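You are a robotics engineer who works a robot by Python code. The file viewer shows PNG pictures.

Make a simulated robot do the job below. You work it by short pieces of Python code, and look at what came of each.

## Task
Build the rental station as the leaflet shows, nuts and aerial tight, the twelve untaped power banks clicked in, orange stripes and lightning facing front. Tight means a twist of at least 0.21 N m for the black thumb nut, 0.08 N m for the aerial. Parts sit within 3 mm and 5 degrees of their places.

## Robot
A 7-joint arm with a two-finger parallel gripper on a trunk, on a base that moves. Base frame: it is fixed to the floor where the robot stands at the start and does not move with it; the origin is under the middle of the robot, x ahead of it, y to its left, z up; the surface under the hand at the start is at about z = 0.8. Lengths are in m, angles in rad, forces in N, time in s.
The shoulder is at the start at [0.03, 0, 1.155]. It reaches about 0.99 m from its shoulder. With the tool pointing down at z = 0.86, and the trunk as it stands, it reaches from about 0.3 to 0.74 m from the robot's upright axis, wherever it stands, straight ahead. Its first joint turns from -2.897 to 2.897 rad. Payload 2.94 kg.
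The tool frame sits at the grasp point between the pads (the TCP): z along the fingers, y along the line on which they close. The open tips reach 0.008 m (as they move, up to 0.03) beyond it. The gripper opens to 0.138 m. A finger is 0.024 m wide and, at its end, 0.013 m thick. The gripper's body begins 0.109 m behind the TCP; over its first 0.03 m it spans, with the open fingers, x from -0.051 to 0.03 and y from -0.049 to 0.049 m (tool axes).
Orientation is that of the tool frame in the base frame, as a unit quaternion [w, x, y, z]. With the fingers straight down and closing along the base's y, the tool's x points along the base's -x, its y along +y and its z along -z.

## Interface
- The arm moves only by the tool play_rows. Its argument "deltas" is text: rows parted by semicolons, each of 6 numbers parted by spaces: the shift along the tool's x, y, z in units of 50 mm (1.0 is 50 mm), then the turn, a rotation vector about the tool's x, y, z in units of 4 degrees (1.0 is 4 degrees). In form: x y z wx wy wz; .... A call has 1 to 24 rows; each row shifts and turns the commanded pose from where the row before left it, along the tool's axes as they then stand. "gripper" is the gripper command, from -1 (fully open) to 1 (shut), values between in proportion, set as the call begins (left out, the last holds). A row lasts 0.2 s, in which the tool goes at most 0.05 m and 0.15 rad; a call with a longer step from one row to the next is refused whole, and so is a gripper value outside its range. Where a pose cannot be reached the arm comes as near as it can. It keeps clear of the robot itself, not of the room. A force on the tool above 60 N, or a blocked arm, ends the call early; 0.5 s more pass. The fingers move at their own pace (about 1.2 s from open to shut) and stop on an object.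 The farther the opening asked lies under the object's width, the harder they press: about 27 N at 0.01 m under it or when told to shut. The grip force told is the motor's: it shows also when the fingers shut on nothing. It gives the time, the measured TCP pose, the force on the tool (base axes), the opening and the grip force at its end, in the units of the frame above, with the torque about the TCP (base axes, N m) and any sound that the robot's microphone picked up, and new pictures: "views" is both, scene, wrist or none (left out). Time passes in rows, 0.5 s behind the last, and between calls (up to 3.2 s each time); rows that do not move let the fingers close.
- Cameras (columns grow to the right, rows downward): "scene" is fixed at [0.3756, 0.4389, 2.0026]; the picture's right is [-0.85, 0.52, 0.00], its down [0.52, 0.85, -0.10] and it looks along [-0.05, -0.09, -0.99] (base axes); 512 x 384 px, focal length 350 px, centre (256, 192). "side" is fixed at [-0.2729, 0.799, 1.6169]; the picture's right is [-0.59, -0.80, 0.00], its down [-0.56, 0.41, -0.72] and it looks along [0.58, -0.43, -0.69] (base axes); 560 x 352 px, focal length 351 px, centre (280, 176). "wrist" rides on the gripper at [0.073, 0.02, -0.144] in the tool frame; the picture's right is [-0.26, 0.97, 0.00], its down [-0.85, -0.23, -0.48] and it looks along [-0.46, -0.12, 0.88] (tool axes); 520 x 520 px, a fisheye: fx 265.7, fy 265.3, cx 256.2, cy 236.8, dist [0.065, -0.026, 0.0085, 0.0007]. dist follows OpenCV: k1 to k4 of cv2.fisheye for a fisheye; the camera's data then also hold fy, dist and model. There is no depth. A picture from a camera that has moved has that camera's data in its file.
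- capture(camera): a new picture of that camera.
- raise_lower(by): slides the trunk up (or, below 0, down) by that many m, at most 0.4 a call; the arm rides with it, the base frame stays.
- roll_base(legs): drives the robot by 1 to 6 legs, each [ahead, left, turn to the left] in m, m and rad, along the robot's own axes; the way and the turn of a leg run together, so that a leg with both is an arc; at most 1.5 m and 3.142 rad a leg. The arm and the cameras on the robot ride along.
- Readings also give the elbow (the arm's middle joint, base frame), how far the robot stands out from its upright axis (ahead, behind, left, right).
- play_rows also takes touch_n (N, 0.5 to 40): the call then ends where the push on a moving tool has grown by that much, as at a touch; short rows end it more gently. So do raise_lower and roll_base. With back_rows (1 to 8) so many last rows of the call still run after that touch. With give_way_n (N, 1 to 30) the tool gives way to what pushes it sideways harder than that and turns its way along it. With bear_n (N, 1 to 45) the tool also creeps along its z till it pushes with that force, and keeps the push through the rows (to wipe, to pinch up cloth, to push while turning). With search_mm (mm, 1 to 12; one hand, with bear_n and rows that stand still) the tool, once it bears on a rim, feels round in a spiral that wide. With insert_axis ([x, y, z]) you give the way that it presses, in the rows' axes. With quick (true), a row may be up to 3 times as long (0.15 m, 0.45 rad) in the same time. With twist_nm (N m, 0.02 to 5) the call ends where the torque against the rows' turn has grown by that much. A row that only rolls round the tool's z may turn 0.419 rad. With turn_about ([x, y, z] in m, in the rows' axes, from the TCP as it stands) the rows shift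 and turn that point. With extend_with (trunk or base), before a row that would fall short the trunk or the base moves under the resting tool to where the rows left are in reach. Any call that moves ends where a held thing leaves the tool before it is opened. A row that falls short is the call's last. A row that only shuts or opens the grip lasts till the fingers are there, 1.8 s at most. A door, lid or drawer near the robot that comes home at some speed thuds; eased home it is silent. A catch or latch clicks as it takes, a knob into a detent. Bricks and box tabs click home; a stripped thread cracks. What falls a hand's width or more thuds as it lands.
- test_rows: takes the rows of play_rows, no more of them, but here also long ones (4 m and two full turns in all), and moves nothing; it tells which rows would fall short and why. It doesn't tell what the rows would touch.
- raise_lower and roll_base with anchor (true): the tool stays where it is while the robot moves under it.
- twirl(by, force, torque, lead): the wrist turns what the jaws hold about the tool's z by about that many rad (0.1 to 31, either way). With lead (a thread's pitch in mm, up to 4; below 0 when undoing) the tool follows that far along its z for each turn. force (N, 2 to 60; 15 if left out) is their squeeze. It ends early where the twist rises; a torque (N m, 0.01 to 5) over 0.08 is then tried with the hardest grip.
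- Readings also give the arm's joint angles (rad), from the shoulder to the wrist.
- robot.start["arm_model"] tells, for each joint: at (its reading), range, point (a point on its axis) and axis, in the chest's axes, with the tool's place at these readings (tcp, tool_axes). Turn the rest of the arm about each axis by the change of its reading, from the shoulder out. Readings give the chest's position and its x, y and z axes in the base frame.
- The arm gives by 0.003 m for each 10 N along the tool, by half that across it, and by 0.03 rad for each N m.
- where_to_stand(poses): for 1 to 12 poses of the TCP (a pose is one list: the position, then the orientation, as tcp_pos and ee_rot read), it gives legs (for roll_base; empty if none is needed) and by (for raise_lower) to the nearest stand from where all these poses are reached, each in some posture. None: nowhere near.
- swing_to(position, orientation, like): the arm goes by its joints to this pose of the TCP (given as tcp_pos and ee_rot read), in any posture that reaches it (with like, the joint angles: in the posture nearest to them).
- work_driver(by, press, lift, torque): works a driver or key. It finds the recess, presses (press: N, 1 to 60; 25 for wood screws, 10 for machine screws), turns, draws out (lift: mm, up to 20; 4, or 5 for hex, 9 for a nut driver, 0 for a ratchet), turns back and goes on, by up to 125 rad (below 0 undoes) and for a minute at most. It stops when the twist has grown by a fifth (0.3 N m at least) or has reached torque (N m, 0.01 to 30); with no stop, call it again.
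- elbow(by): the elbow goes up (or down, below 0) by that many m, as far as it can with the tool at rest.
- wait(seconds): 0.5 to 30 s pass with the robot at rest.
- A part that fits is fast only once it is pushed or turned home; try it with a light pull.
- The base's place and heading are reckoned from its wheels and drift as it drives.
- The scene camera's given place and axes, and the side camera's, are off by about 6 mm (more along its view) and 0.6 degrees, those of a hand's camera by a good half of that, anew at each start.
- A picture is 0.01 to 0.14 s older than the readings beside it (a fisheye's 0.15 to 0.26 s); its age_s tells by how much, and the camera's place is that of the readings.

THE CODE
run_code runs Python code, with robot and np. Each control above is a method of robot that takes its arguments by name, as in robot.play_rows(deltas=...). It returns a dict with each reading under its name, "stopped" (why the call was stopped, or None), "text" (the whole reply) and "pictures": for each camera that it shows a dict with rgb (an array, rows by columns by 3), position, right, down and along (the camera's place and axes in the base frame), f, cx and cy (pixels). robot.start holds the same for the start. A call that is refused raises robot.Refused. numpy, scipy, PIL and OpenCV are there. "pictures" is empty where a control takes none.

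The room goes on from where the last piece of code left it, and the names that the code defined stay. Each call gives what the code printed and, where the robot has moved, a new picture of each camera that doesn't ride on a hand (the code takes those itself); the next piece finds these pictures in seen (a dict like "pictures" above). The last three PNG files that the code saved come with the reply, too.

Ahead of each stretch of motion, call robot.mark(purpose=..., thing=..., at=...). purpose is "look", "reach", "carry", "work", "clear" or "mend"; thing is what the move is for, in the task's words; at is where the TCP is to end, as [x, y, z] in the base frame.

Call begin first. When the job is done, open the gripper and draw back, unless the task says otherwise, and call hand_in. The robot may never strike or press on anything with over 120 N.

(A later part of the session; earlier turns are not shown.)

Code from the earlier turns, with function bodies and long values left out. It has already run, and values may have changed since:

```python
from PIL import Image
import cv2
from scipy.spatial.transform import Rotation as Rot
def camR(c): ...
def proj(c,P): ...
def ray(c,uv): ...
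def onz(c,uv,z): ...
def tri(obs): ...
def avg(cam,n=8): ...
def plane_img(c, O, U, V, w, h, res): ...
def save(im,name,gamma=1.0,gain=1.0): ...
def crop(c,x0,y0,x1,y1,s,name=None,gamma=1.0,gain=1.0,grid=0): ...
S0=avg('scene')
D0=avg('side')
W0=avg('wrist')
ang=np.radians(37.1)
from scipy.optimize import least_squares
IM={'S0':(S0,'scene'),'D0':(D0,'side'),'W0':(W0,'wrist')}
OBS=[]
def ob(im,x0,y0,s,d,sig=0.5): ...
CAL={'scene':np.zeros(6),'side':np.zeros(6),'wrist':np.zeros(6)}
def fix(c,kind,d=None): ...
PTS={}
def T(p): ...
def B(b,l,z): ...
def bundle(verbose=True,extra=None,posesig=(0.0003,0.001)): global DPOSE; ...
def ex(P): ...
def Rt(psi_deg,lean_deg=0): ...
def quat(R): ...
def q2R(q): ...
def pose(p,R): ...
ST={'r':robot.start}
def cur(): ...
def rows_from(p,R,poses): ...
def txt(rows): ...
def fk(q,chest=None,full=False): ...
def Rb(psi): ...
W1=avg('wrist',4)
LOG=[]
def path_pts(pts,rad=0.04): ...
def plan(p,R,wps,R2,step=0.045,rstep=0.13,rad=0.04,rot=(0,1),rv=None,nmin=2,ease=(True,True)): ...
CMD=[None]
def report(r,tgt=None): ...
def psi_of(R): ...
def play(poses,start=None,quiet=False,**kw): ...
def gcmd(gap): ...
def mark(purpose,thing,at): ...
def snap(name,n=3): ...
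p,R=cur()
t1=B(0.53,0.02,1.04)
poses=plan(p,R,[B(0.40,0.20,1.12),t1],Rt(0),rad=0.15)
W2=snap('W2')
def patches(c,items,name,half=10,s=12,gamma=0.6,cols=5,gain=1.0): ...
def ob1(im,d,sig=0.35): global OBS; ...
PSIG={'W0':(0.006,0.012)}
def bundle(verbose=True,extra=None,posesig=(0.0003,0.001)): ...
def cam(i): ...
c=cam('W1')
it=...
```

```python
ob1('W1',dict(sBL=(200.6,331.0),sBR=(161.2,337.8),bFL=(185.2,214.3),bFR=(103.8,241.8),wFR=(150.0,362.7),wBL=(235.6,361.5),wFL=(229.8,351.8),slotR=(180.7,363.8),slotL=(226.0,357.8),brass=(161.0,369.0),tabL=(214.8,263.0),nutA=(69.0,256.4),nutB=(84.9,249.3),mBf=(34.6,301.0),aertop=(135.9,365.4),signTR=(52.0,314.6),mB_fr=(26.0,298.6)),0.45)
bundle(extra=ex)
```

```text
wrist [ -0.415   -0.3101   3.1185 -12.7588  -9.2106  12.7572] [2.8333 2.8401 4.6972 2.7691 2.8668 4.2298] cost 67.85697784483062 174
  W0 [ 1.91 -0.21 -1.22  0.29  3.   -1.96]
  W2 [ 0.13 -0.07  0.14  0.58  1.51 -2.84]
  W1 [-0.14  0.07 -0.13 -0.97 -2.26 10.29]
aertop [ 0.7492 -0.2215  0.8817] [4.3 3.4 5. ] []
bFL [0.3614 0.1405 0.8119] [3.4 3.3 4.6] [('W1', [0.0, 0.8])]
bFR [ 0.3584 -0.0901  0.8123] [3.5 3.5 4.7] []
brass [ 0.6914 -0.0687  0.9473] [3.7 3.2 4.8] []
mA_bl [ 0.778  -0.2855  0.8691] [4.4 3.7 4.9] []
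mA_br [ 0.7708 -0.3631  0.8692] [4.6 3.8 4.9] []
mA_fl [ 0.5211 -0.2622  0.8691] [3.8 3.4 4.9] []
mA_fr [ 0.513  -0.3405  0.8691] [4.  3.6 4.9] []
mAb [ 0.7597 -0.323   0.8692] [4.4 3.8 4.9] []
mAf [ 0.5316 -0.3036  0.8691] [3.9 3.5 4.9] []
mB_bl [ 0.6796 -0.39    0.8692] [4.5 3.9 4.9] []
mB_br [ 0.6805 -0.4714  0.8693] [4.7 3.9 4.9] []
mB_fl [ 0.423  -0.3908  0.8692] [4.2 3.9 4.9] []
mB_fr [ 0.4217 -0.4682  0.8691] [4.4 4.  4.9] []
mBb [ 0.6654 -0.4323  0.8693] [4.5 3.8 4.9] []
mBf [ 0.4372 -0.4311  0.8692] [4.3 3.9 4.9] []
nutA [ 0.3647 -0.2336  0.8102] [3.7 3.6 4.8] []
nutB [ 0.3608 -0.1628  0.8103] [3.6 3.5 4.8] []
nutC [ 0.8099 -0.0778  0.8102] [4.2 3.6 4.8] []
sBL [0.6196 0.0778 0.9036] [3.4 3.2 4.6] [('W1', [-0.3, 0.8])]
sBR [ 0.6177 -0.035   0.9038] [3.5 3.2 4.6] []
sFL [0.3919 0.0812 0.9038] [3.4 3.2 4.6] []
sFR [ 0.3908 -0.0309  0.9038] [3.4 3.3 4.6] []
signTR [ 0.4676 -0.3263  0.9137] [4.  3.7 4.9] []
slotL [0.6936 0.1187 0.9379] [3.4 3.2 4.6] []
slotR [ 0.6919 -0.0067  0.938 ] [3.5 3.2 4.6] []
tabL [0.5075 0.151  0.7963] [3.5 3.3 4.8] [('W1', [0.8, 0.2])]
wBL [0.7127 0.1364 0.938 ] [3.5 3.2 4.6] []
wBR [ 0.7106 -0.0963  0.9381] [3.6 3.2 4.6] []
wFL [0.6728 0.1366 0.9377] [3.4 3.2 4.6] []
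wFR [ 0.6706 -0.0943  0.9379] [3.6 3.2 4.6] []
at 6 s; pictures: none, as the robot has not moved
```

```python
print(ST['r']['text'])
def chk(r):
    C=np.array(r['chest axes']).T; p,R=fk(r['joint angles'])
    p=C@p+np.array(r['chest position']); R=C@R
    print('fk-reading',np.round((p-np.array(r['tcp_pos']))*1000,2),np.round(np.degrees(Rot.from_matrix(R@q2R(r['ee_rot']).T).as_rotvec()),2))
chk(robot.start); chk(ST['r'])
for c in (W1,W2):
    p,R=c['tcp']; print(R.T@(c['position']-p), (R.T@camR(c)).T.ravel())
print(W0['position'],q2R(robot.start['ee_rot']).T@(W0['position']-np.array(robot.start['tcp_pos'])),(q2R(robot.start['ee_rot']).T@camR(W0)).T.ravel())
# pose of each wrist picture by resection on the same points
def resect(name,pts=None):
    c0=fix(*IM[name]); o=[(k,uv) for i,k,uv,s in OBS if i==name and k in PTS]
    P=np.array([PTS[k] for k,_ in o]); U=np.array([u for _,u in o])
    s=least_squares(lambda d:(proj(fix(c0,'wrist',d),P)-U).ravel(),np.zeros(6),x_scale=0.001)
    R=camR(c0); return T(R@s.x[:3])*1000,np.degrees(T(R@s.x[3:])),np.std(s.fun)
for n in ('W0','W1','W2'): print(n,resect(n))
```

```text
time_s: 5.6
tcp_pos: [0.4109, 0.3384, 1.0395]
ee_rot: [0.001, -0.322, 0.947, 0.001]
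wrist_force: [-0.2, -0.2, 0.9]
wrist_torque: [-0.01, 0.0, 0.05]
finger_gap: 0.138
gripper_force: 0.0
joint angles: [-0.768, 0.288, -0.855, 2.033, 0.272, 0.932, -0.253]
elbow: [0.1369, 0.2109, 1.4941]
joints allow a turn about the tool's z of: [4.014, -2.967]
trunk travel left (down, up): [-0.375, 0.079]
robot x, y, heading: [0.0676, 0.0779, 0.63]
stands out: [0.484, 0.283, 0.283, 0.283]
chest position: [0.0653, 0.0754, 1.1559]
chest axes: [[0.8078, 0.5895, 0.0001], [-0.5895, 0.8078, 0.0], [0.0, -0.0001, 1.0]]
fk-reading [-0.7   0.74  1.46] [-0.15  0.03 -0.15]
fk-reading [-0.8  -1.07  1.71] [ 0.   -0.01 -0.14]
[ 0.0721  0.0187 -0.1453] [-0.2594  0.9658 -0.0019 -0.8497 -0.2292 -0.4749 -0.4591 -0.1216  0.88  ]
[ 0.0746  0.0198 -0.1438] [-0.2637  0.9646  0.0002 -0.8484 -0.2319 -0.4758 -0.459  -0.1256  0.8795]
[0.0803 0.3379 1.3253] [ 0.073   0.02   -0.1432] [-0.2641  0.9645  0.0027 -0.8483 -0.231  -0.4766 -0.459  -0.1281  0.8791]
W0 (array([1.1681, 1.7705, 1.0585]), array([ 0.0755, -0.0523,  0.179 ]), np.float64(0.30110224104366584))
W1 (array([4.2126, 1.6057, 1.5131]), array([ 0.1575,  0.0974, -0.8972]), np.float64(0.30122070855655814))
W2 (array([ 0.2372,  0.0617, -0.1153]), array([0.0125, 0.0707, 0.206 ]), np.float64(0.14748169853842044))
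at 6 s; pictures: none, as the robot has not moved
```

```python
r=robot.wait(seconds=0.5); ST['r']=r; report(r)
W3=snap('W3')
print({a:b for a,b in W2.items() if a in('position','right','down','along')})
print({a:b for a,b in W3.items() if a in('position','right','down','along')})
g=lambda c:cv2.cvtColor(c['rgb'].astype(np.float32),cv2.COLOR_RGB2GRAY)
def track(c1,c2,uvs,win=15):
    a=g(c1).astype(np.uint8); b=g(c2).astype(np.uint8)
    p0=np.array(uvs,np.float32).reshape(-1,1,2)
    p1,st,er=cv2.calcOpticalFlowPyrLK(a,b,p0,None,winSize=(win,win),maxLevel=1)
    return p1.reshape(-1,2)
o=[(k,uv) for i,k,uv,s in OBS if i=='W2']
print(np.round(track(W2,W3,[u for _,u in o])-np.array([u for _,u in o]),2).T)
print(r['text'])
```

```text
t=6.1 T=[0.5318 0.0222 1.0392] psi=0.35 tilt=[ 0.22 -0.07] F=[-0.3  0.3  0.6] M=[ 0.01 -0.04  0.  ] gap=0.1380 gf=0.0 q7=-0.25 stop=None
   mean force: [-0.26, 0.01, 0.13]
{'position': array([0.3395, 0.3083, 1.1831]), 'right': array([-0.3789,  0.9254,  0.0017]), 'down': array([0.8133, 0.3322, 0.4777]), 'along': array([ 0.4415,  0.1824, -0.8785])}
{'position': array([0.3397, 0.3085, 1.1833]), 'right': array([-0.3766,  0.9263,  0.0012]), 'down': array([0.8129, 0.3299, 0.4799]), 'along': array([ 0.4443,  0.1818, -0.8772])}
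[[ 0.76  0.17  0.88  0.7   0.8   0.29  0.46  0.47  0.71  0.65  0.58  0.99  0.39  0.79  0.06  0.11  0.18  0.22  0.39  0.14  0.23  0.36  0.15]
 [-1.95 -1.65 -1.   -1.25 -1.75 -1.68 -1.29 -1.25 -1.06 -1.29 -1.16 -1.15 -1.19 -1.64 -1.31 -1.47 -1.29 -1.22 -1.22 -1.09 -1.26 -1.06 -1.37]]
time_s: 6.1
tcp_pos: [0.4107, 0.3385, 1.0392]
ee_rot: [0.002, -0.321, 0.947, 0.0]
wrist_force: [-0.4, 0.1, 0.6]
mean force: [-0.26, 0.01, 0.13]
wrist_torque: [0.03, -0.03, 0.0]
finger_gap: 0.138
gripper_force: 0.0
joint angles: [-0.771, 0.288, -0.855, 2.035, 0.271, 0.929, -0.25]
elbow: [0.1369, 0.2109, 1.4941]
trunk travel left (down, up): [-0.375, 0.079]
robot x, y, heading: [0.0676, 0.0779, 0.63]
stands out: [0.484, 0.283, 0.283, 0.283]
chest position: [0.0653, 0.0755, 1.1559]
chest axes: [[0.8078, 0.5895, 0.0], [-0.5895, 0.8078, 0.0], [0.0, 0.0, 1.0]]
at 6 s; pictures: scene, side
```

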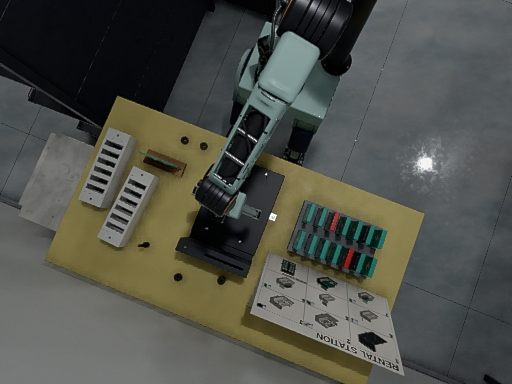

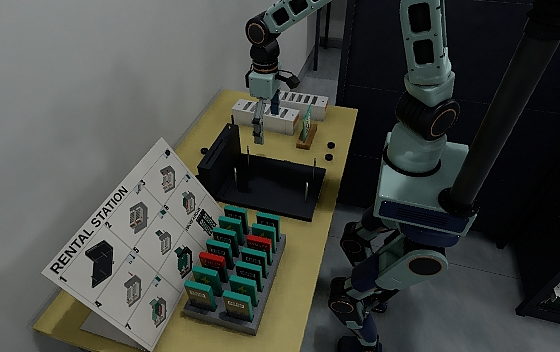

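```python
new=track(W2,W3,[u for _,u in o])
OBS=[x for x in OBS if x[0]!='W2']
ob1('W3',{k:u for (k,_),u in zip(o,new)})
PSIG['W1']=(0.006,0.02)
PS=(0.0007,0.002)
bundle(['mAf','mAb','sFL','sBL','sFR','sBR'],extra=ex,posesig=PS)
CAMP=np.array([0.073,0.02,-0.144])
# nominal camera axes in the tool
al=-CAMP+np.array([0,0,0]); 
Rs=[q2R(robot.start['ee_rot']).T@camR(W0)]+[c['tcp'][1].T@camR(c) for c in (W1,W2,W3)]
CAMR=Rot.from_matrix(Rs).mean().as_matrix(); print(CAMR.T)
def cam2tcp(c):
    R=camR(c)@CAMR.T; return c['position']-R@CAMP,R
def mean_pose(ps): return np.mean([p for p,_ in ps],0),Rot.from_matrix([R for _,R in ps]).mean().as_matrix()
est=mean_pose([W2['tcp'],W3['tcp'],cam2tcp(W2),cam2tcp(W3)])
for x in [W2['tcp'],W3['tcp'],cam2tcp(W2),cam2tcp(W3)]: print(T(x[0]),psi_of(x[1]),np.degrees(T(x[1][:,2])[:2]))
CMD[0]=est
def go(wps,R2,settle=0,start=None,quiet=False,pk={},**kw):
    st=start if start is not None else CMD[0]
    poses=plan(st[0],st[1],wps,R2,**pk)
    poses+= [poses[-1]]*settle
    return play(poses,start=st,quiet=quiet,**kw)
mA=(PTS['mAf']+PTS['mAb'])/2; d=T(PTS['mAb']-PTS['mAf']); psiA=np.degrees(np.arctan2(d[1],d[0])); print(T(mA),psiA)
mark('reach','first slot module',mA)
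hov=mA+np.array([0,0,0.065])
r=go([B(0.62,-0.22,1.02),hov],Rt(psiA),settle=2,pk=dict(rad=0.1),gripper=gcmd(0.100))
W4=snap('W4')
crop(W4,0,0,520,400,2.5,'a.png',0.9,grid=20)
```

```text
wrist [ 0.2188  0.186   1.7891 -4.062  -0.1303 -0.2562] [2.8614 2.8482 4.6588 3.72   3.5168 4.1032] cost 28.508561290488345 174
  W0 [-0.48  2.96 -1.43 -0.25 -3.55  2.12]
  W1 [-2.79  5.41 -1.21 -0.1  -7.88 21.69]
  W3 [ 0.06 -0.1   0.07 -0.6   0.15 -0.29]
mAb [ 0.7574 -0.3141  0.8706] [6.1 4.3 6.1] []
mAf [ 0.5318 -0.2983  0.8706] [4.8 4.2 6.1] []
sBL [0.6149 0.0815 0.9083] [3.8 3.3 5.7] []
sBR [ 0.6137 -0.0297  0.9083] [4.1 3.3 5.7] []
sFL [0.3893 0.0826 0.9085] [3.5 3.2 5.7] []
sFR [ 0.3896 -0.0289  0.9083] [3.5 3.4 5.7] []
[[-0.2629  0.9648 -0.0001]
 [-0.8485 -0.2312 -0.476 ]
 [-0.4592 -0.125   0.8795]]
[0.5319 0.022  1.0395] 0.45832654929276373 [0.1448 0.0727]
[0.5318 0.0222 1.0392] 0.3495967542412757 [ 0.2175 -0.0723]
[0.5302 0.0218 1.0393] 0.40933127364615984 [0.1328 0.0578]
[0.5308 0.0215 1.0396] 0.2666385417400079 [ 0.2702 -0.008 ]
[ 0.6446 -0.3062  0.8706] -3.9997804446882794
t=8.8 T=[ 0.6436 -0.309   0.9333] psi=-4.33 tilt=[-0.32  0.12] F=[-0.6  0.8  0.3] M=[-0.01 -0.    0.  ] gap=0.0999 gf=0.1 q7=-0.84 stop=None
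   err mm [-1.02 -2.74 -2.3 ] deg [ 0.12  0.32 -0.33]
   mean force: [0.06, 0.02, -0.04] | joints allow a turn about the tool's z of: [4.014, -2.967]
at 9 s; pictures: scene, side, a.png
```

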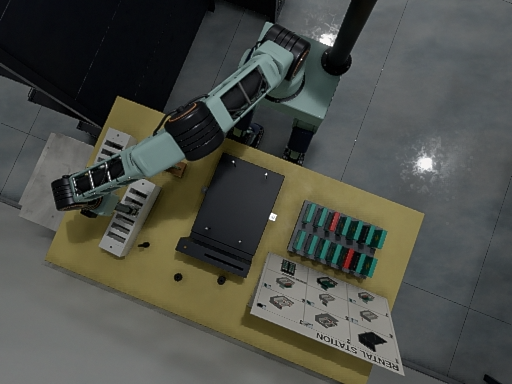

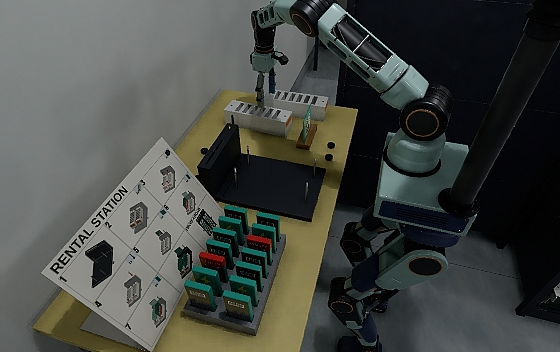

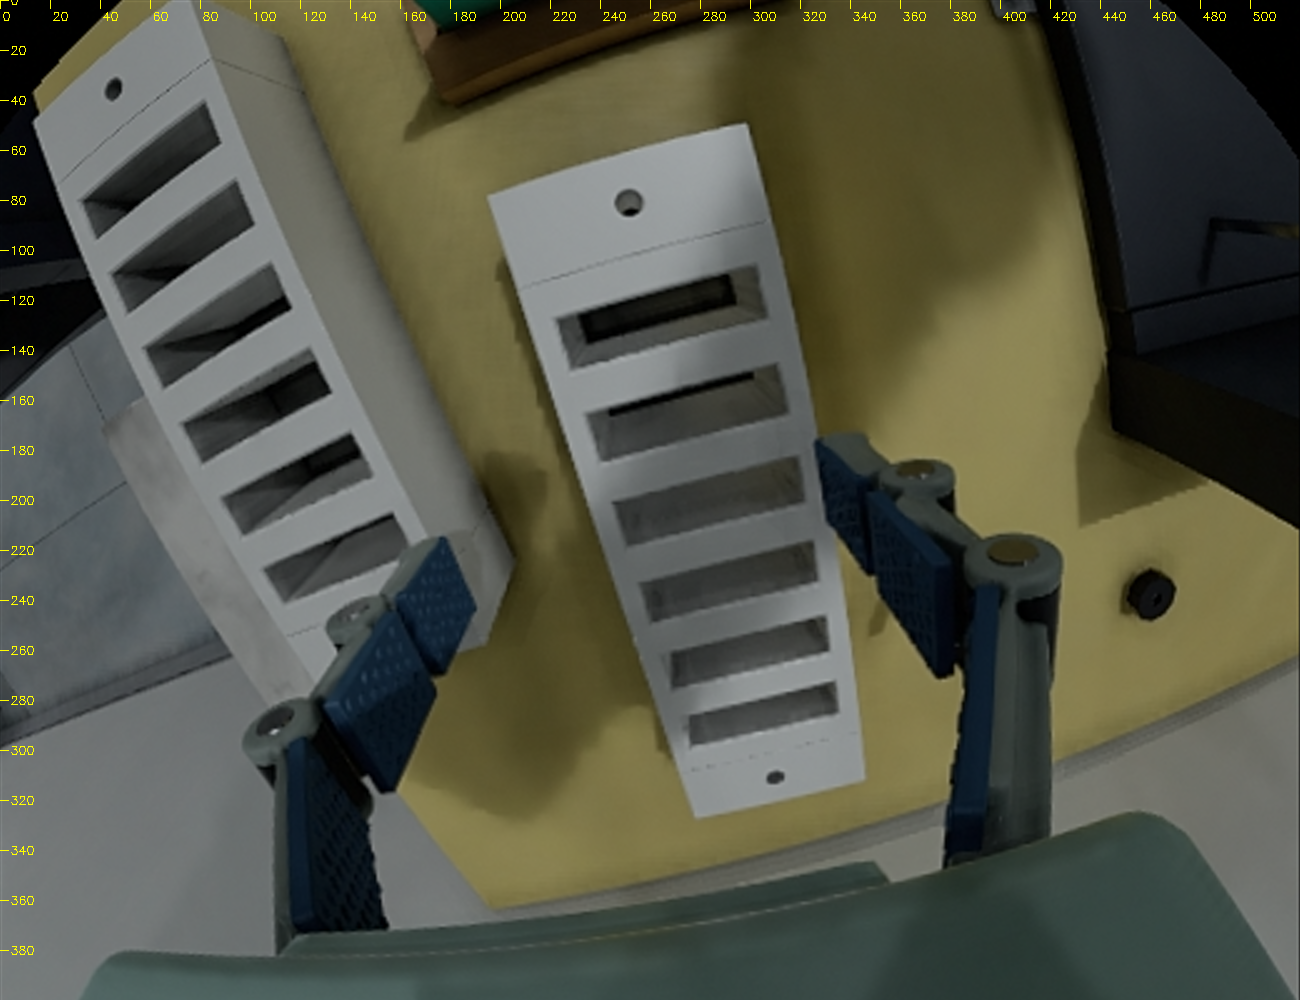

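```python
it={k:np.array(v)/2.5 for k,v in dict(mAf=(629,202),mAb=(775,777),mA_fl=(747,123),mA_fr=(488,196),mA_bl=(865,780),mA_br=(696,819),mBf=(113,88),mB_fr=(33,123),mB_bl=(390,580),nutC=(1157,599),tipL1=(815,440),tipL2=(828,525),padL3=(862,482),padL4=(870,572),tipR1=(444,537),tipR2=(477,607),padR3=(398,596),padR4=(442,675),s1a=(556,319),s1b=(757,264),s1c=(769,319),s1d=(573,369),s6a=(684,716),s6b=(835,682),s6c=(840,712),s6d=(691,748)).items()}
patches(W4,it,'a.png',cols=6,gamma=0.8)
```

```text
at 9 s; pictures: a.png
```

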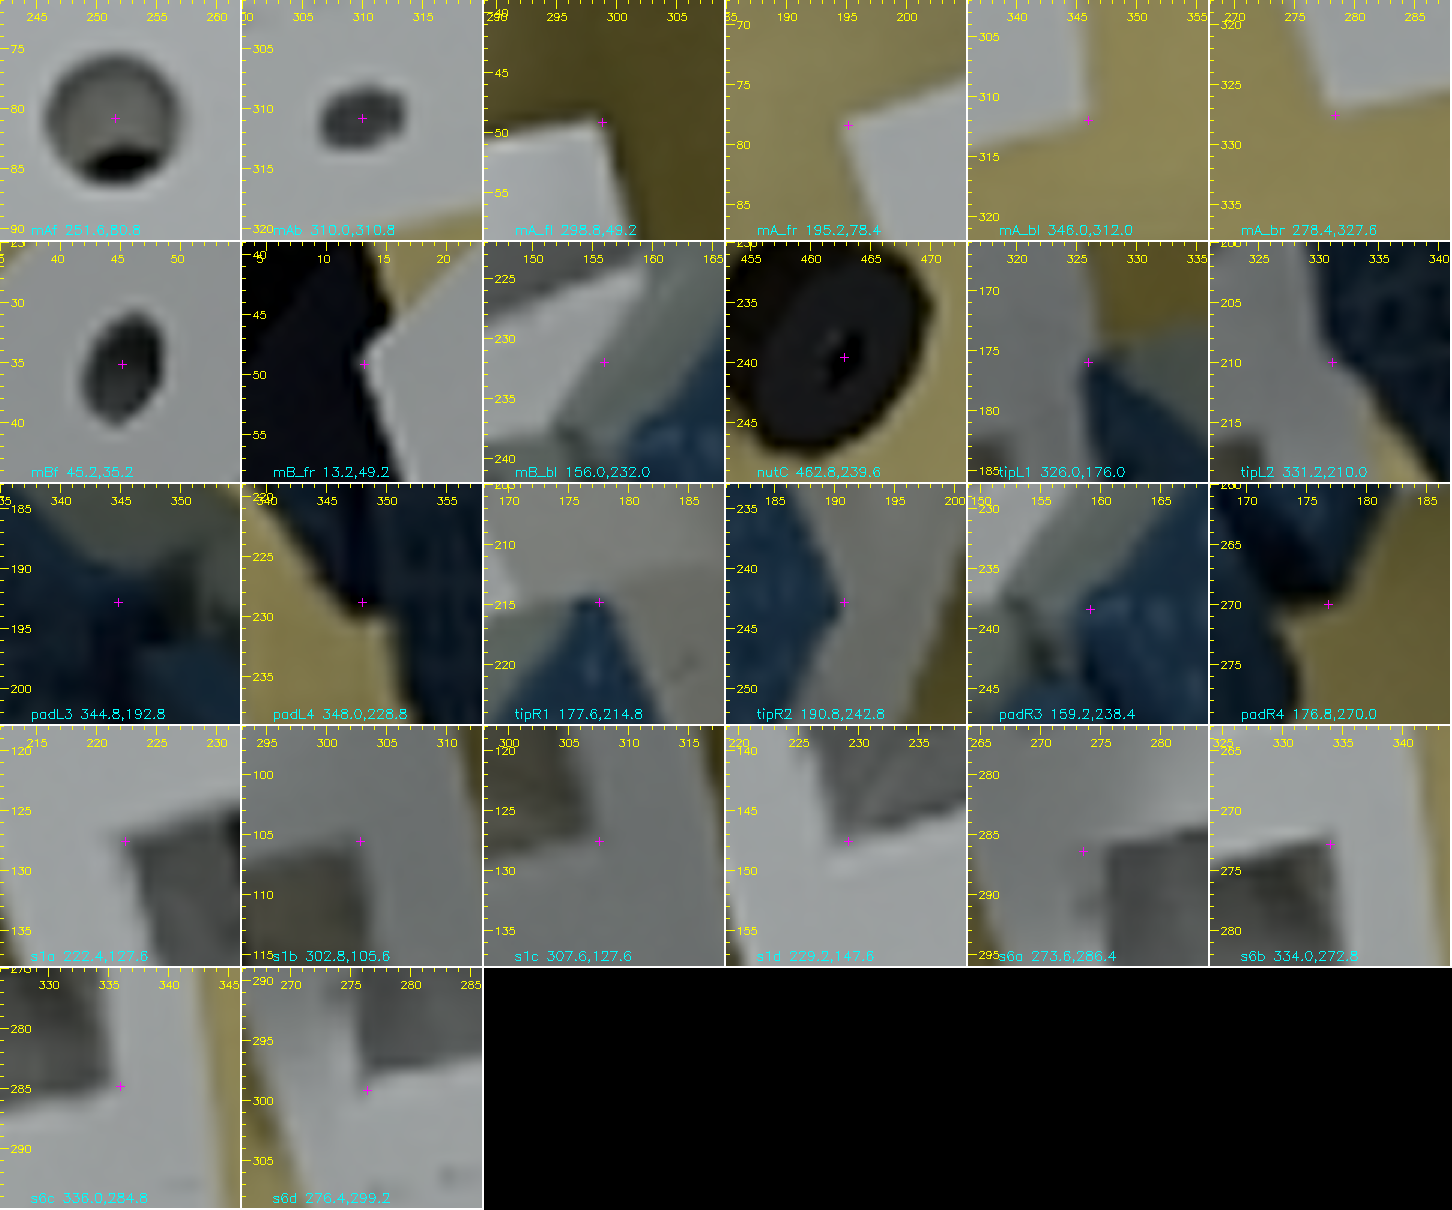

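```python
ob1('W4',dict(mAf=(251.4,80.8),mAb=(310.1,310.8),mA_fl=(298.9,48.9),mA_fr=(194.4,78.2),mA_bl=(346.0,312.0),mA_br=(277.9,327.5),mBf=(45.2,35.4),mB_fr=(12.9,48.5),nutC=(462.7,239.5)),0.3)
bundle(['mAf','mAb','mA_fl','mA_fr','mA_bl','mA_br','mBf','mBb','sFL','sBL','sFR','sBR','nutC','nutA'],extra=ex,posesig=PS)
it={k:np.array(v)/2.5 for k,v in dict(tipL1=(905,441),tipL2=(917,530),padL3=(968,484),padL4=(972,584),tipR1=(366,579),tipR2=(403,649),padR3=(309,651),padR4=(358,724)).items()}
patches(W3,it,'a.png',cols=4,gamma=0.6,s=16)
def toolcam(d=None):
    c=dict(W3); c['position']=CAMP.copy(); c['right'],c['down'],c['along']=CAMR.T
    return fix(c,'wrist',d)
tc=toolcam()
def ony(c,uv,y):
    d=ray(c,uv); return c['position']+d*((y-c['position'][1])/d[1])
for k,uv,y in [('L1',(325.3,175.8),.05),('L2',(330.8,210.3),.05),('R1',(178,214.3),-.05),('R2',(190.7,243),-.05),('R4',(177,270),-.05)]: print(k,ony(tc,uv,y))
for k,uv in it.items(): print(k,ony(tc,uv,0.069 if 'L' in k else -0.069))
```

```text
wrist [  0.3147   3.3107   2.0378 -26.9439  43.8047 -30.1067] [2.8847 3.4589 4.715  4.8161 3.8274 7.5018] cost 251.00060206277183 192
  W0 [-6.46  9.26  4.24 15.07 -6.96 -7.81]
  W1 [-16.27   2.92   2.86   5.43 -26.04  12.83]
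  W3 [  1.77   4.66  -0.42  -0.38  -2.04 -13.44]
  W4 [-1.11 -4.    0.36 -1.66 11.63  3.  ]
mA_bl [ 0.7968 -0.2439  0.8868] [5.2 4.  5. ] []
mA_br [ 0.7937 -0.3186  0.8867] [5.4 4.1 5. ] []
mA_fl [ 0.5506 -0.2407  0.8852] [4.5 3.4 5. ] [('W0', [0.8, 0.7])]
mA_fr [ 0.5495 -0.3133  0.8861] [4.6 3.5 5. ] [('S0', [0.1, 1.0]), ('D0', [-1.1, 0.0]), ('W0', [1.7, 0.7]), ('W3', [0.4, 1.4])]
mAb [ 0.7803 -0.281   0.8866] [5.2 4.  5. ] []
mAf [ 0.5636 -0.2777  0.8862] [4.6 3.5 5. ] [('W0', [1.5, 0.1]), ('W3', [0.0, 0.9])]
mBb [ 0.698  -0.3915  0.8868] [5.4 4.  5. ] []
mBf [ 0.4669 -0.4078  0.8881] [4.9 4.4 5.1] [('S0', [0.8, -3.7]), ('W0', [-3.3, -0.6]), ('W1', [-2.0, -1.0])]
nutA [ 0.3981 -0.2264  0.821 ] [4.6 4.  5.5] [('S0', [-1.3, 0.0])]
nutC [ 0.8094 -0.0421  0.821 ] [5.4 4.8 5.6] [('S0', [1.9, -1.4]), ('D0', [2.0, 3.0])]
sBL [0.6248 0.0925 0.9196] [4.6 3.6 5.2] []
sBR [ 0.6293 -0.017   0.9195] [4.6 3.4 5.2] [('W0', [-0.3, -0.9])]
sFL [0.4031 0.0804 0.9192] [4.2 3.7 5.2] []
sFR [ 0.4097 -0.0274  0.9191] [4.2 3.6 5.2] []
L1 [ 0.0206  0.05   -0.0081]
L2 [ 0.0016  0.05   -0.0125]
R1 [ 0.0022 -0.05    0.0298]
R2 [-0.0249 -0.05    0.0326]
R4 [-0.0204 -0.05   -0.0082]
tipL1 [ 0.0184  0.069  -0.0134]
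tipL2 [-0.0007  0.069  -0.0185]
padL3 [ 0.0202  0.069  -0.0435]
padL4 [ 0.0012  0.069  -0.0461]
tipR1 [ 0.0028 -0.069   0.0104]
tipR2 [-0.0227 -0.069   0.0127]
padR3 [ 0.0053 -0.069  -0.0277]
padR4 [-0.0192 -0.069  -0.0249]
at 9 s; pictures: a.png
```

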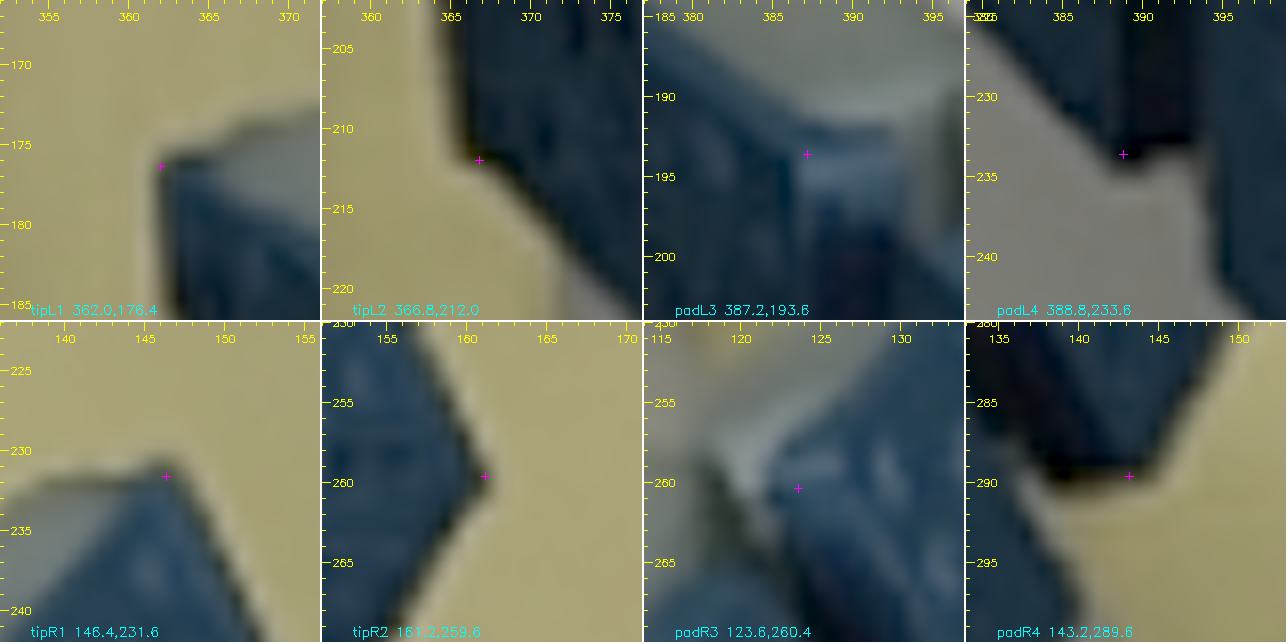

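```python
S2=avg('scene',3); D2=avg('side',3)
a=np.hstack([crop(S0,60,110,220,290,4,gamma=0.7,grid=20),crop(S2,60,110,220,290,4,gamma=0.7,grid=20)]); Image.fromarray(a).save('a.png')
a=np.vstack([crop(D0,190,60,350,170,7,gamma=0.7,grid=20),crop(D2,190,60,350,170,7,gamma=0.7,grid=20)]); Image.fromarray(a).save('b.png')
print(ST['r']['text'])
```

```text
time_s: 8.8
tcp_pos: [0.6997, 0.1418, 0.9333]
ee_rot: [-0.003, -0.282, 0.959, 0.0]
wrist_force: [-1.0, 0.3, 0.3]
mean force: [0.06, 0.02, -0.04]
wrist_torque: [-0.01, -0.01, 0.0]
finger_gap: 0.0999
gripper_force: 0.1
joint angles: [0.178, 0.977, -0.679, 1.25, 0.614, 1.124, -0.841]
elbow: [0.3805, 0.2101, 1.3343]
joints allow a turn about the tool's z of: [4.014, -2.967]
trunk travel left (down, up): [-0.375, 0.079]
robot x, y, heading: [0.0676, 0.0779, 0.63]
stands out: [0.604, 0.283, 0.283, 0.394]
chest position: [0.0651, 0.0753, 1.1546]
chest axes: [[0.8078, 0.5895, 0.0001], [-0.5895, 0.8078, 0.0], [-0.0001, 0.0, 1.0]]
at 9 s; pictures: a.png, b.png
```

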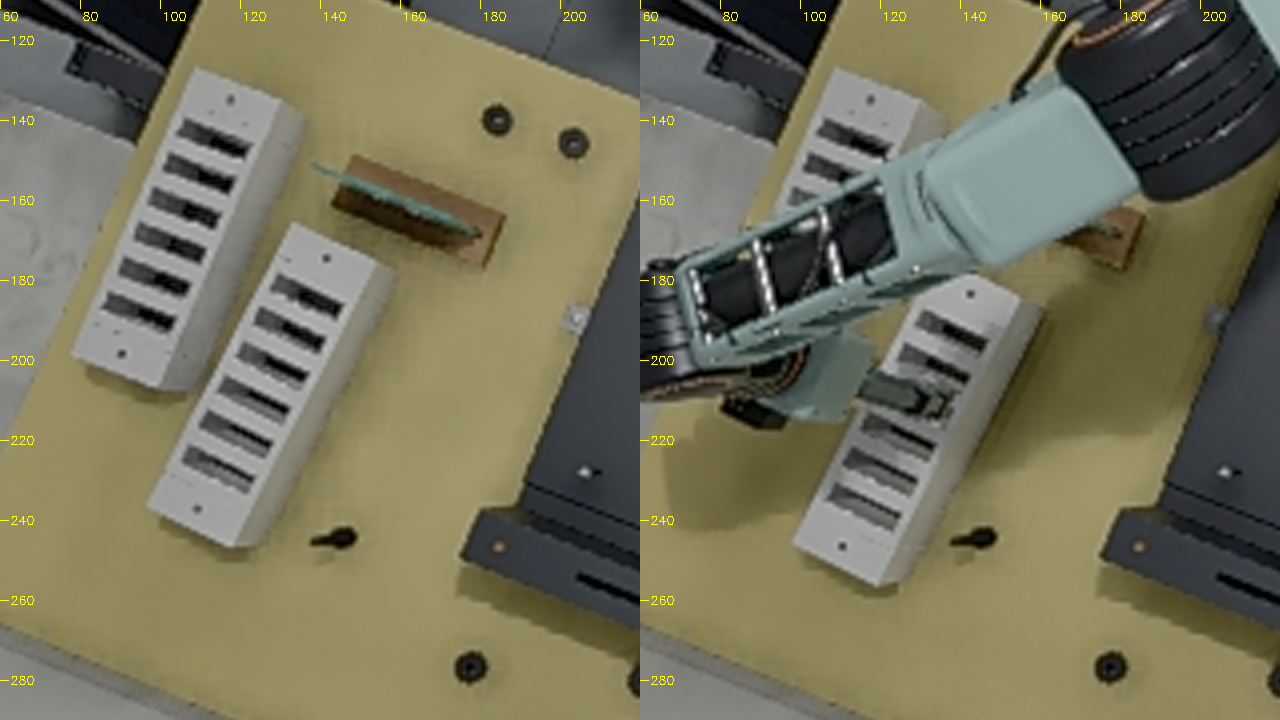

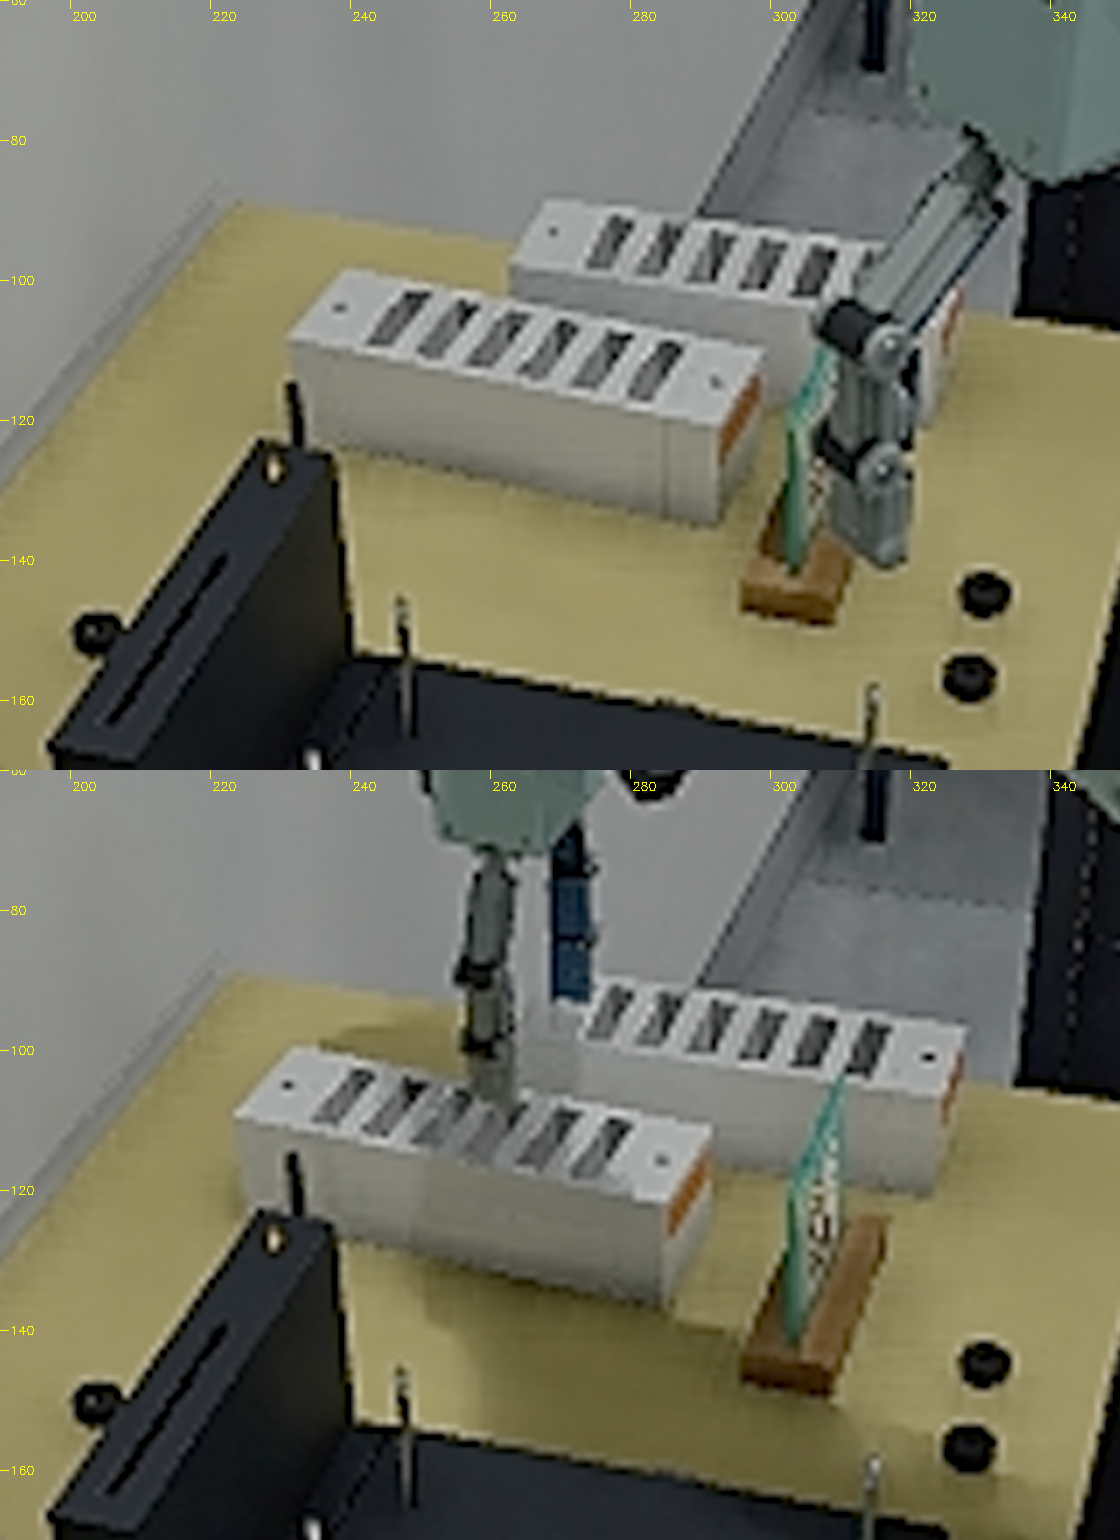

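```python
OBS=[(i,(k.replace('mA','mC') if i=='W4' else k),uv,s) for i,k,uv,s in OBS]
IM['S2']=(S2,'scene'); IM['D2']=(D2,'side')
ob('S2',60,110,4,dict(mCf=(970-640,294),mCb=(842-640,546),mC_fl=(1019-640,298),mC_bl=(876-640,584),mC_br=(792-640,541)))
ob('D2',190,60,7,dict(mCf=(662,1160-770),mCb=(288,1085-770),mC_fl=(665,1201-770),mC_fr=(713,1126-770),mC_bl=(234,1115-770),mC_br=(292,1047-770),mBf=(929,1056-770)))
for k in CAL: CAL[k]=np.zeros(6)
DPOSE={}; PTS={}
def ex(P):
    r=[]
    for grp in (['sFR','sFL','sBR','sBL'],['wFR','wBR','wBL','wFL','slotR','slotL'],['mAf','mAb','mBf','mBb','mA_fl','mA_fr','mA_bl','mA_br','mB_bl','mB_br','mB_fl','mB_fr','mCf','mCb','mC_fl','mC_fr','mC_bl','mC_br'],['nutA','nutB','nutC','nutD'],['bFR','bFL']):
        z=np.array([P[g][2] for g in grp if g in P]); r+=list((z-z.mean())/0.0003)
    return r
bundle(['mAf','mAb','mCf','mCb','mC_fl','mC_fr','mC_bl','mC_br','mBf','mBb','sFL','sBL','sFR','sBR','nutC','nutA'],extra=ex,posesig=PS)
# hand camera from the finger pads
FO=[((361.6,175.8),0,1,1,0),((366.0,212.0),0,1,-1,0),((386.6,193.3),0,1,1,1),((388.2,234.4),0,1,-1,1),((147.2,231.0),0,-1,1,0),((161.6,260.0),0,-1,-1,0),((124.8,261.5),0,-1,1,1),((144.6,289.8),0,-1,-1,1),
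    ((325.3,175.8),1,1,1,0),((330.8,210.3),1,1,-1,0),((178,214.3),1,-1,1,0),((190.7,243),1,-1,-1,0),((177.8,270),1,-1,-1,1)]
def fres(d,hw,zt,L,dg):
    tc=toolcam(d); r=[]
    for uv,gi,sy,sx,up in FO:
        gp=[0.138,0.0999][gi]+dg
        r+=list((proj(tc,[sx*hw,sy*gp/2,zt[gi]-up*L])-np.array(uv))/0.5)
    return r
def rr(x): return np.array(fres(x[:6],x[6],x[7:9],x[9],x[10])+list(x[:6]/np.array([.003,.003,.005]+[.005]*3))+[(x[7]-0.008)/0.001,x[10]/0.0005])
s=least_squares(rr,np.array([0]*6+[0.011,0.008,0.02,0.03,0]),x_scale=0.001); print(s.x*1000,np.round(s.fun,1),np.sqrt(np.diag(np.linalg.inv(s.jac.T@s.jac)))*1000)
```

```text
wrist [ 0.5796  0.6181  0.9352 -3.5126 -1.6    -1.4424] [2.8252 2.83   4.443  3.2535 2.8061 3.1192] cost 33.01440566857339 204
  W0 [-0.37  3.51  0.03 -1.75 -2.72  2.  ]
  W1 [-4.42  6.55  0.7  -0.67 -7.13 21.35]
  W3 [ 0.2  -0.07 -0.1  -0.81  0.6  -0.46]
  W4 [-0.1  -0.02  0.11  0.32 -0.71 -0.02]
mAb [ 0.7557 -0.3117  0.8741] [4.  3.5 4.5] []
mAf [ 0.5314 -0.2961  0.8741] [3.5 3.2 4.5] []
mBb [ 0.6641 -0.4201  0.8742] [3.9 3.4 4.5] []
mBf [ 0.4389 -0.4224  0.8742] [3.5 3.3 4.5] []
mC_bl [ 0.7982 -0.2586  0.8741] [3.7 3.3 4.5] []
mC_br [ 0.7934 -0.3356  0.8742] [3.9 3.3 4.5] []
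mC_fl [ 0.5449 -0.2414  0.8742] [3.4 3.  4.5] []
mC_fr [ 0.5396 -0.3188  0.8742] [3.4 3.1 4.5] []
mCb [ 0.7808 -0.2959  0.8741] [3.8 3.3 4.5] []
mCf [ 0.5568 -0.2812  0.8741] [3.4 3.  4.5] []
nutA [ 0.3654 -0.2285  0.818 ] [3.4 3.4 4.6] []
nutC [ 0.8019 -0.0692  0.8181] [3.7 3.5 4.6] []
sBL [0.6136 0.0815 0.9112] [3.4 3.2 4.6] []
sBR [ 0.6125 -0.029   0.9113] [3.5 3.1 4.6] []
sFL [0.3895 0.0824 0.9113] [3.3 3.1 4.6] []
sFR [ 0.3899 -0.0284  0.9112] [3.3 3.1 4.6] []
[ 1.956   5.0974  9.1811  5.5323 -3.6983  2.3202 11.4649  7.9466 22.5061 33.2785  0.0249] [ 0.7 -0.3 -0.5 -3.  -0.8  2.3 -0.1  2.1 -1.4  0.7 -1.3  0.3  1.5 -4.9 -0.5  2.6  0.3  0.6  0.5 -3.4  0.   1.  -0.6  0.7  1.9  1.   0.7  1.7  1.8  1.1 -0.7
  0.5 -0.1  0. ] [0.697  0.7499 1.0669 3.7048 3.8961 1.3152 0.1038 0.974  1.0551 0.3621 0.4752]
at 9 s; pictures: none, as the robot has not moved
```

```python
def fres(d,hw,zt,L,dg):
    tc=toolcam(d); r=[]
    for uv,gi,sy,sx,up in FO:
        gp=[0.138,0.0999][gi]+dg
        r+=list((proj(tc,[sx*hw[up],sy*gp/2,zt[gi]-up*L])-np.array(uv))/0.5)
    return r
def rr(x): return np.array(fres(x[:6],x[[6,11]],x[7:9],x[9],x[10])+list(x[:6]/np.array([.003,.003,.005]+[.005]*3))+[(x[7]-0.008)/0.001,x[10]/0.0005])
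s=least_squares(rr,np.array([0]*6+[0.011,0.008,0.02,0.03,0,0.012]),x_scale=0.001); print(s.x*1000,np.round(s.fun,1),np.sqrt(np.diag(np.linalg.inv(s.jac.T@s.jac)))*1000)
# marginal information about the hand-eye from the fingers alone
def rr2(x): return np.array(fres(x[:6],x[[6,11]],x[7:9],x[9],x[10])+[(x[7]-0.008)/0.001,x[10]/0.0005])
x0=s.x.copy(); J=np.array([(rr2(x0+np.eye(12)[i]*1e-6)-rr2(x0))/1e-6 for i in range(12)]).T; r0=rr2(x0)
Jn=J[:,6:]; Pn=np.eye(len(r0))-Jn@np.linalg.pinv(Jn); FJ=Pn@J[:,:6]*0.7; Fr=Pn@r0*0.7; Fx=x0[:6].copy()
import inspect
src_extra=ex
def bundle(verbose=True,extra=None,posesig=(0.0007,0.002)):
    cnt={}
    for _,k,_,_ in OBS: cnt[k]=cnt.get(k,0)+1
    names=sorted(k for k in cnt if cnt[k]>=2)
    obs=[o for o in OBS if o[1] in names]
    wim=[i for i in IM if IM[i][1]=='wrist' and any(o[0]==i for o in obs)]
    P0=np.array([PTS[n] if n in PTS else tri([(cam(i),uv) for i,k,uv,_ in obs if k==n])[0] for n in names])
    kinds=['scene','side','wrist']
    sg={'scene':[.02,.02,.01]+[.015]*3,'side':[.02,.02,.015]+[.015]*3,'wrist':[.003,.003,.006]+[.005]*3}
    byim={}
    for i,k,uv,s in obs: byim.setdefault(i,[]).append((names.index(k),uv,s))
    byim={i:(np.array([a[0] for a in v]),np.array([a[1] for a in v]),np.array([a[2] for a in v])) for i,v in byim.items()}
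    nw=len(wim); ps=np.array([[PSIG.get(i,posesig)[0]]*3+[PSIG.get(i,posesig)[1]]*3 for i in wim])
    def res(x):
        r=[]; P=x[18+6*nw:].reshape(-1,3)
        for i,(idx,uv,s) in byim.items():
            c,kind=IM[i]; j=kinds.index(kind); d=x[6*j:6*j+6]
            if kind=='wrist': d=d+x[18+6*wim.index(i):24+6*wim.index(i)]
            r.append(((proj(fix(c,kind,d),P[idx])-uv)/s[:,None]).ravel())
        for j,kd in enumerate(kinds): r.append(x[6*j:6*j+6]/np.array(sg[kd]))
        r.append((x[18:18+6*nw].reshape(-1,6)/ps).ravel())
        r.append(Fr+FJ@(x[12:18]-Fx))
        if extra: r.append(np.array(extra(dict(zip(names,P)))))
        return np.concatenate(r)
    x0=np.concatenate([CAL[k] for k in kinds]+[np.array([DPOSE.get(i,np.zeros(6)) for i in wim]).ravel(),P0.ravel()])
    s=least_squares(res,x0,loss='soft_l1',f_scale=2.0,x_scale=0.001,max_nfev=30)
    for j,kd in enumerate(kinds): CAL[kd]=s.x[6*j:6*j+6]
    P=s.x[18+6*nw:].reshape(-1,3)
    for n,p in zip(names,P): PTS[n]=p
    cov=np.linalg.inv(s.jac.T@s.jac); sd=np.sqrt(np.diag(cov))
    DPOSE.update({i:s.x[18+6*k:24+6*k] for k,i in enumerate(wim)})
    if verbose:
        print('wrist',CAL['wrist']*1000,sd[12:18]*1000,'cost',s.cost,len(s.fun)-len(s.x))
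        for i in wim: print(' ',i,np.round(DPOSE[i]*1000,2))
        for m,n in enumerate(names):
            e=[(i,np.round(proj(cam(i),PTS[n])-uv,1).tolist()) for i,k,uv,_ in obs if k==n]
            if verbose==True or n in verbose: print(n,T(PTS[n]),np.round(sd[18+6*nw+3*m:18+6*nw+3*m+3]*1000,1),[x for x in e if max(abs(x[1][0]),abs(x[1][1]))>0.7])
bundle(['mCf','mCb','mC_fl','mC_fr','mC_bl','mC_br','mBf','mBb','sFL','sBL','sFR','sBR','nutC','nutA','tabL','bFL','wFL','brass'],extra=ex)
c=cam('W4'); z=PTS['mCf'][2]
for k,uv in dict(s1a=(222.4,127.2),s1b=(302.8,105.6),s1c=(307.4,127.4),s1d=(228.4,148.0),s6a=(275.2,285.6),s6b=(334.3,272.3),s6c=(335.8,284.6),s6d=(276.0,298.4),h1=(245.8,81),h2=(257.0,81)).items(): print(k,T(onz(c,uv,z)))
```

```text
[ 1.9058  5.3788  9.0947  7.1305 -3.5749  2.4342 11.7923  7.9645 22.4093 33.4693  0.0002 11.0476] [ 0.4 -1.4 -0.6 -2.2 -0.6  3.8 -0.   0.7 -1.6 -0.3 -0.7  1.   2.2 -3.6 -1.2  1.8  0.2 -0.2  0.6 -2.4 -0.2  0.2 -0.2  1.6  1.3  0.3  0.6  1.8  1.8  1.4 -0.7
  0.5 -0.   0. ] [0.6962 0.7521 1.0674 3.7138 3.8915 1.3151 0.1327 0.974  1.0554 0.3661 0.4753 0.146 ]
wrist [ 1.7465  4.0302  9.044  -1.6304 -2.4158  1.228 ] [0.4893 0.8293 1.5239 2.9979 2.6423 1.8761] cost 49.55890440190951 232
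  W0 [ 3.66  1.56 -1.61 -2.79 -2.46  1.2 ]
  W1 [-3.38  6.79  0.1  -1.89 -6.84 20.72]
  W3 [ 0.18  0.04 -0.14 -1.53  0.68 -0.97]
  W4 [-0.17 -0.14  0.14  0.44 -0.67 -0.13]
bFL [0.3651 0.1408 0.8158] [1.4 1.2 2.5] []
brass [ 0.6923 -0.0628  0.947 ] [1.8 0.9 2.4] []
mBb [ 0.67   -0.4214  0.8681] [1.8 1.4 2. ] []
mBf [ 0.4445 -0.4234  0.8681] [1.1 1.5 2. ] []
mC_bl [ 0.8048 -0.2602  0.868 ] [1.5 1.2 2. ] []
mC_br [ 0.7997 -0.3371  0.868 ] [1.7 1.1 2. ] []
mC_fl [ 0.5513 -0.2422  0.8681] [0.9 0.8 2. ] []
mC_fr [ 0.5458 -0.3198  0.868 ] [0.9 0.8 2. ] []
mCb [ 0.7872 -0.2974  0.868 ] [1.5 1.1 2. ] []
mCf [ 0.5631 -0.2821  0.868 ] [0.9 0.8 2. ] []
nutA [ 0.3714 -0.229   0.812 ] [1.1 1.6 2.3] []
nutC [ 0.809  -0.0705  0.8121] [1.4 1.7 2.3] []
sBL [0.6207 0.0807 0.9053] [1.1 1.1 2.3] []
sBR [ 0.6193 -0.0299  0.9054] [1.2 0.9 2.3] []
sFL [0.3962 0.0821 0.9054] [1.1 1.  2.3] []
sFR [ 0.3963 -0.0289  0.9054] [0.9 1.  2.3] []
tabL [0.5086 0.1521 0.801 ] [1.2 1.3 2.9] []
wFL [0.6725 0.1386 0.9382] [1.1 1.4 2.2] []
s1a [ 0.5878 -0.314   0.868 ]
s1b [ 0.5922 -0.2526  0.868 ]
s1c [ 0.6089 -0.2541  0.868 ]
s1d [ 0.6043 -0.3156  0.868 ]
s6a [ 0.741  -0.3221  0.868 ]
s6b [ 0.7457 -0.2633  0.868 ]
s6c [ 0.7615 -0.2646  0.868 ]
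s6d [ 0.7572 -0.3264  0.868 ]
h1 [ 0.5618 -0.2859  0.868 ]
h2 [ 0.5646 -0.2784  0.868 ]
at 9 s; pictures: none, as the robot has not moved
```

```python
def truepose(name):
    c=fix(IM[name][0],'wrist',DPOSE.get(name,np.zeros(6))); return cam2tcp(c)
tp=truepose('W4'); print(T(tp[0]),psi_of(tp[1]),np.degrees(T(tp[1][:,2])[:2]))
CMD[0]=tp
mC=(PTS['mCf']+PTS['mCb'])/2; d=T(PTS['mCb']-PTS['mCf']); psiC=np.degrees(np.arctan2(d[1],d[0])); print(T(mC),psiC)
gp=mC.copy(); gp[2]=0.867
mark('reach','first slot module',gp)
r=go([gp+[0,0,0.05],gp],Rt(psiC),settle=2,pk=dict(rad=0.02,step=0.025))
W5=snap('W5')
crop(W5,0,0,520,400,2.5,'a.png',0.9,grid=20)
```

```text
[ 0.6433 -0.3085  0.9338] -4.251424663156882 [-0.3442  0.0936]
[ 0.6752 -0.2898  0.868 ] -3.912423294593935
t=10.4 T=[ 0.6746 -0.2894  0.8685] psi=-3.86 tilt=[ 0.21 -0.08] F=[-0.1  0.1  0.3] M=[-0.02 -0.02  0.  ] gap=0.0999 gf=0.2 q7=-0.79 stop=None
   err mm [-0.58  0.38  1.5 ] deg [-0.08 -0.21  0.06]
   mean force: [-0.21, -0.01, -0.15] | joints allow a turn about the tool's z of: [4.014, -2.967]
at 10 s; pictures: scene, side, a.png
```

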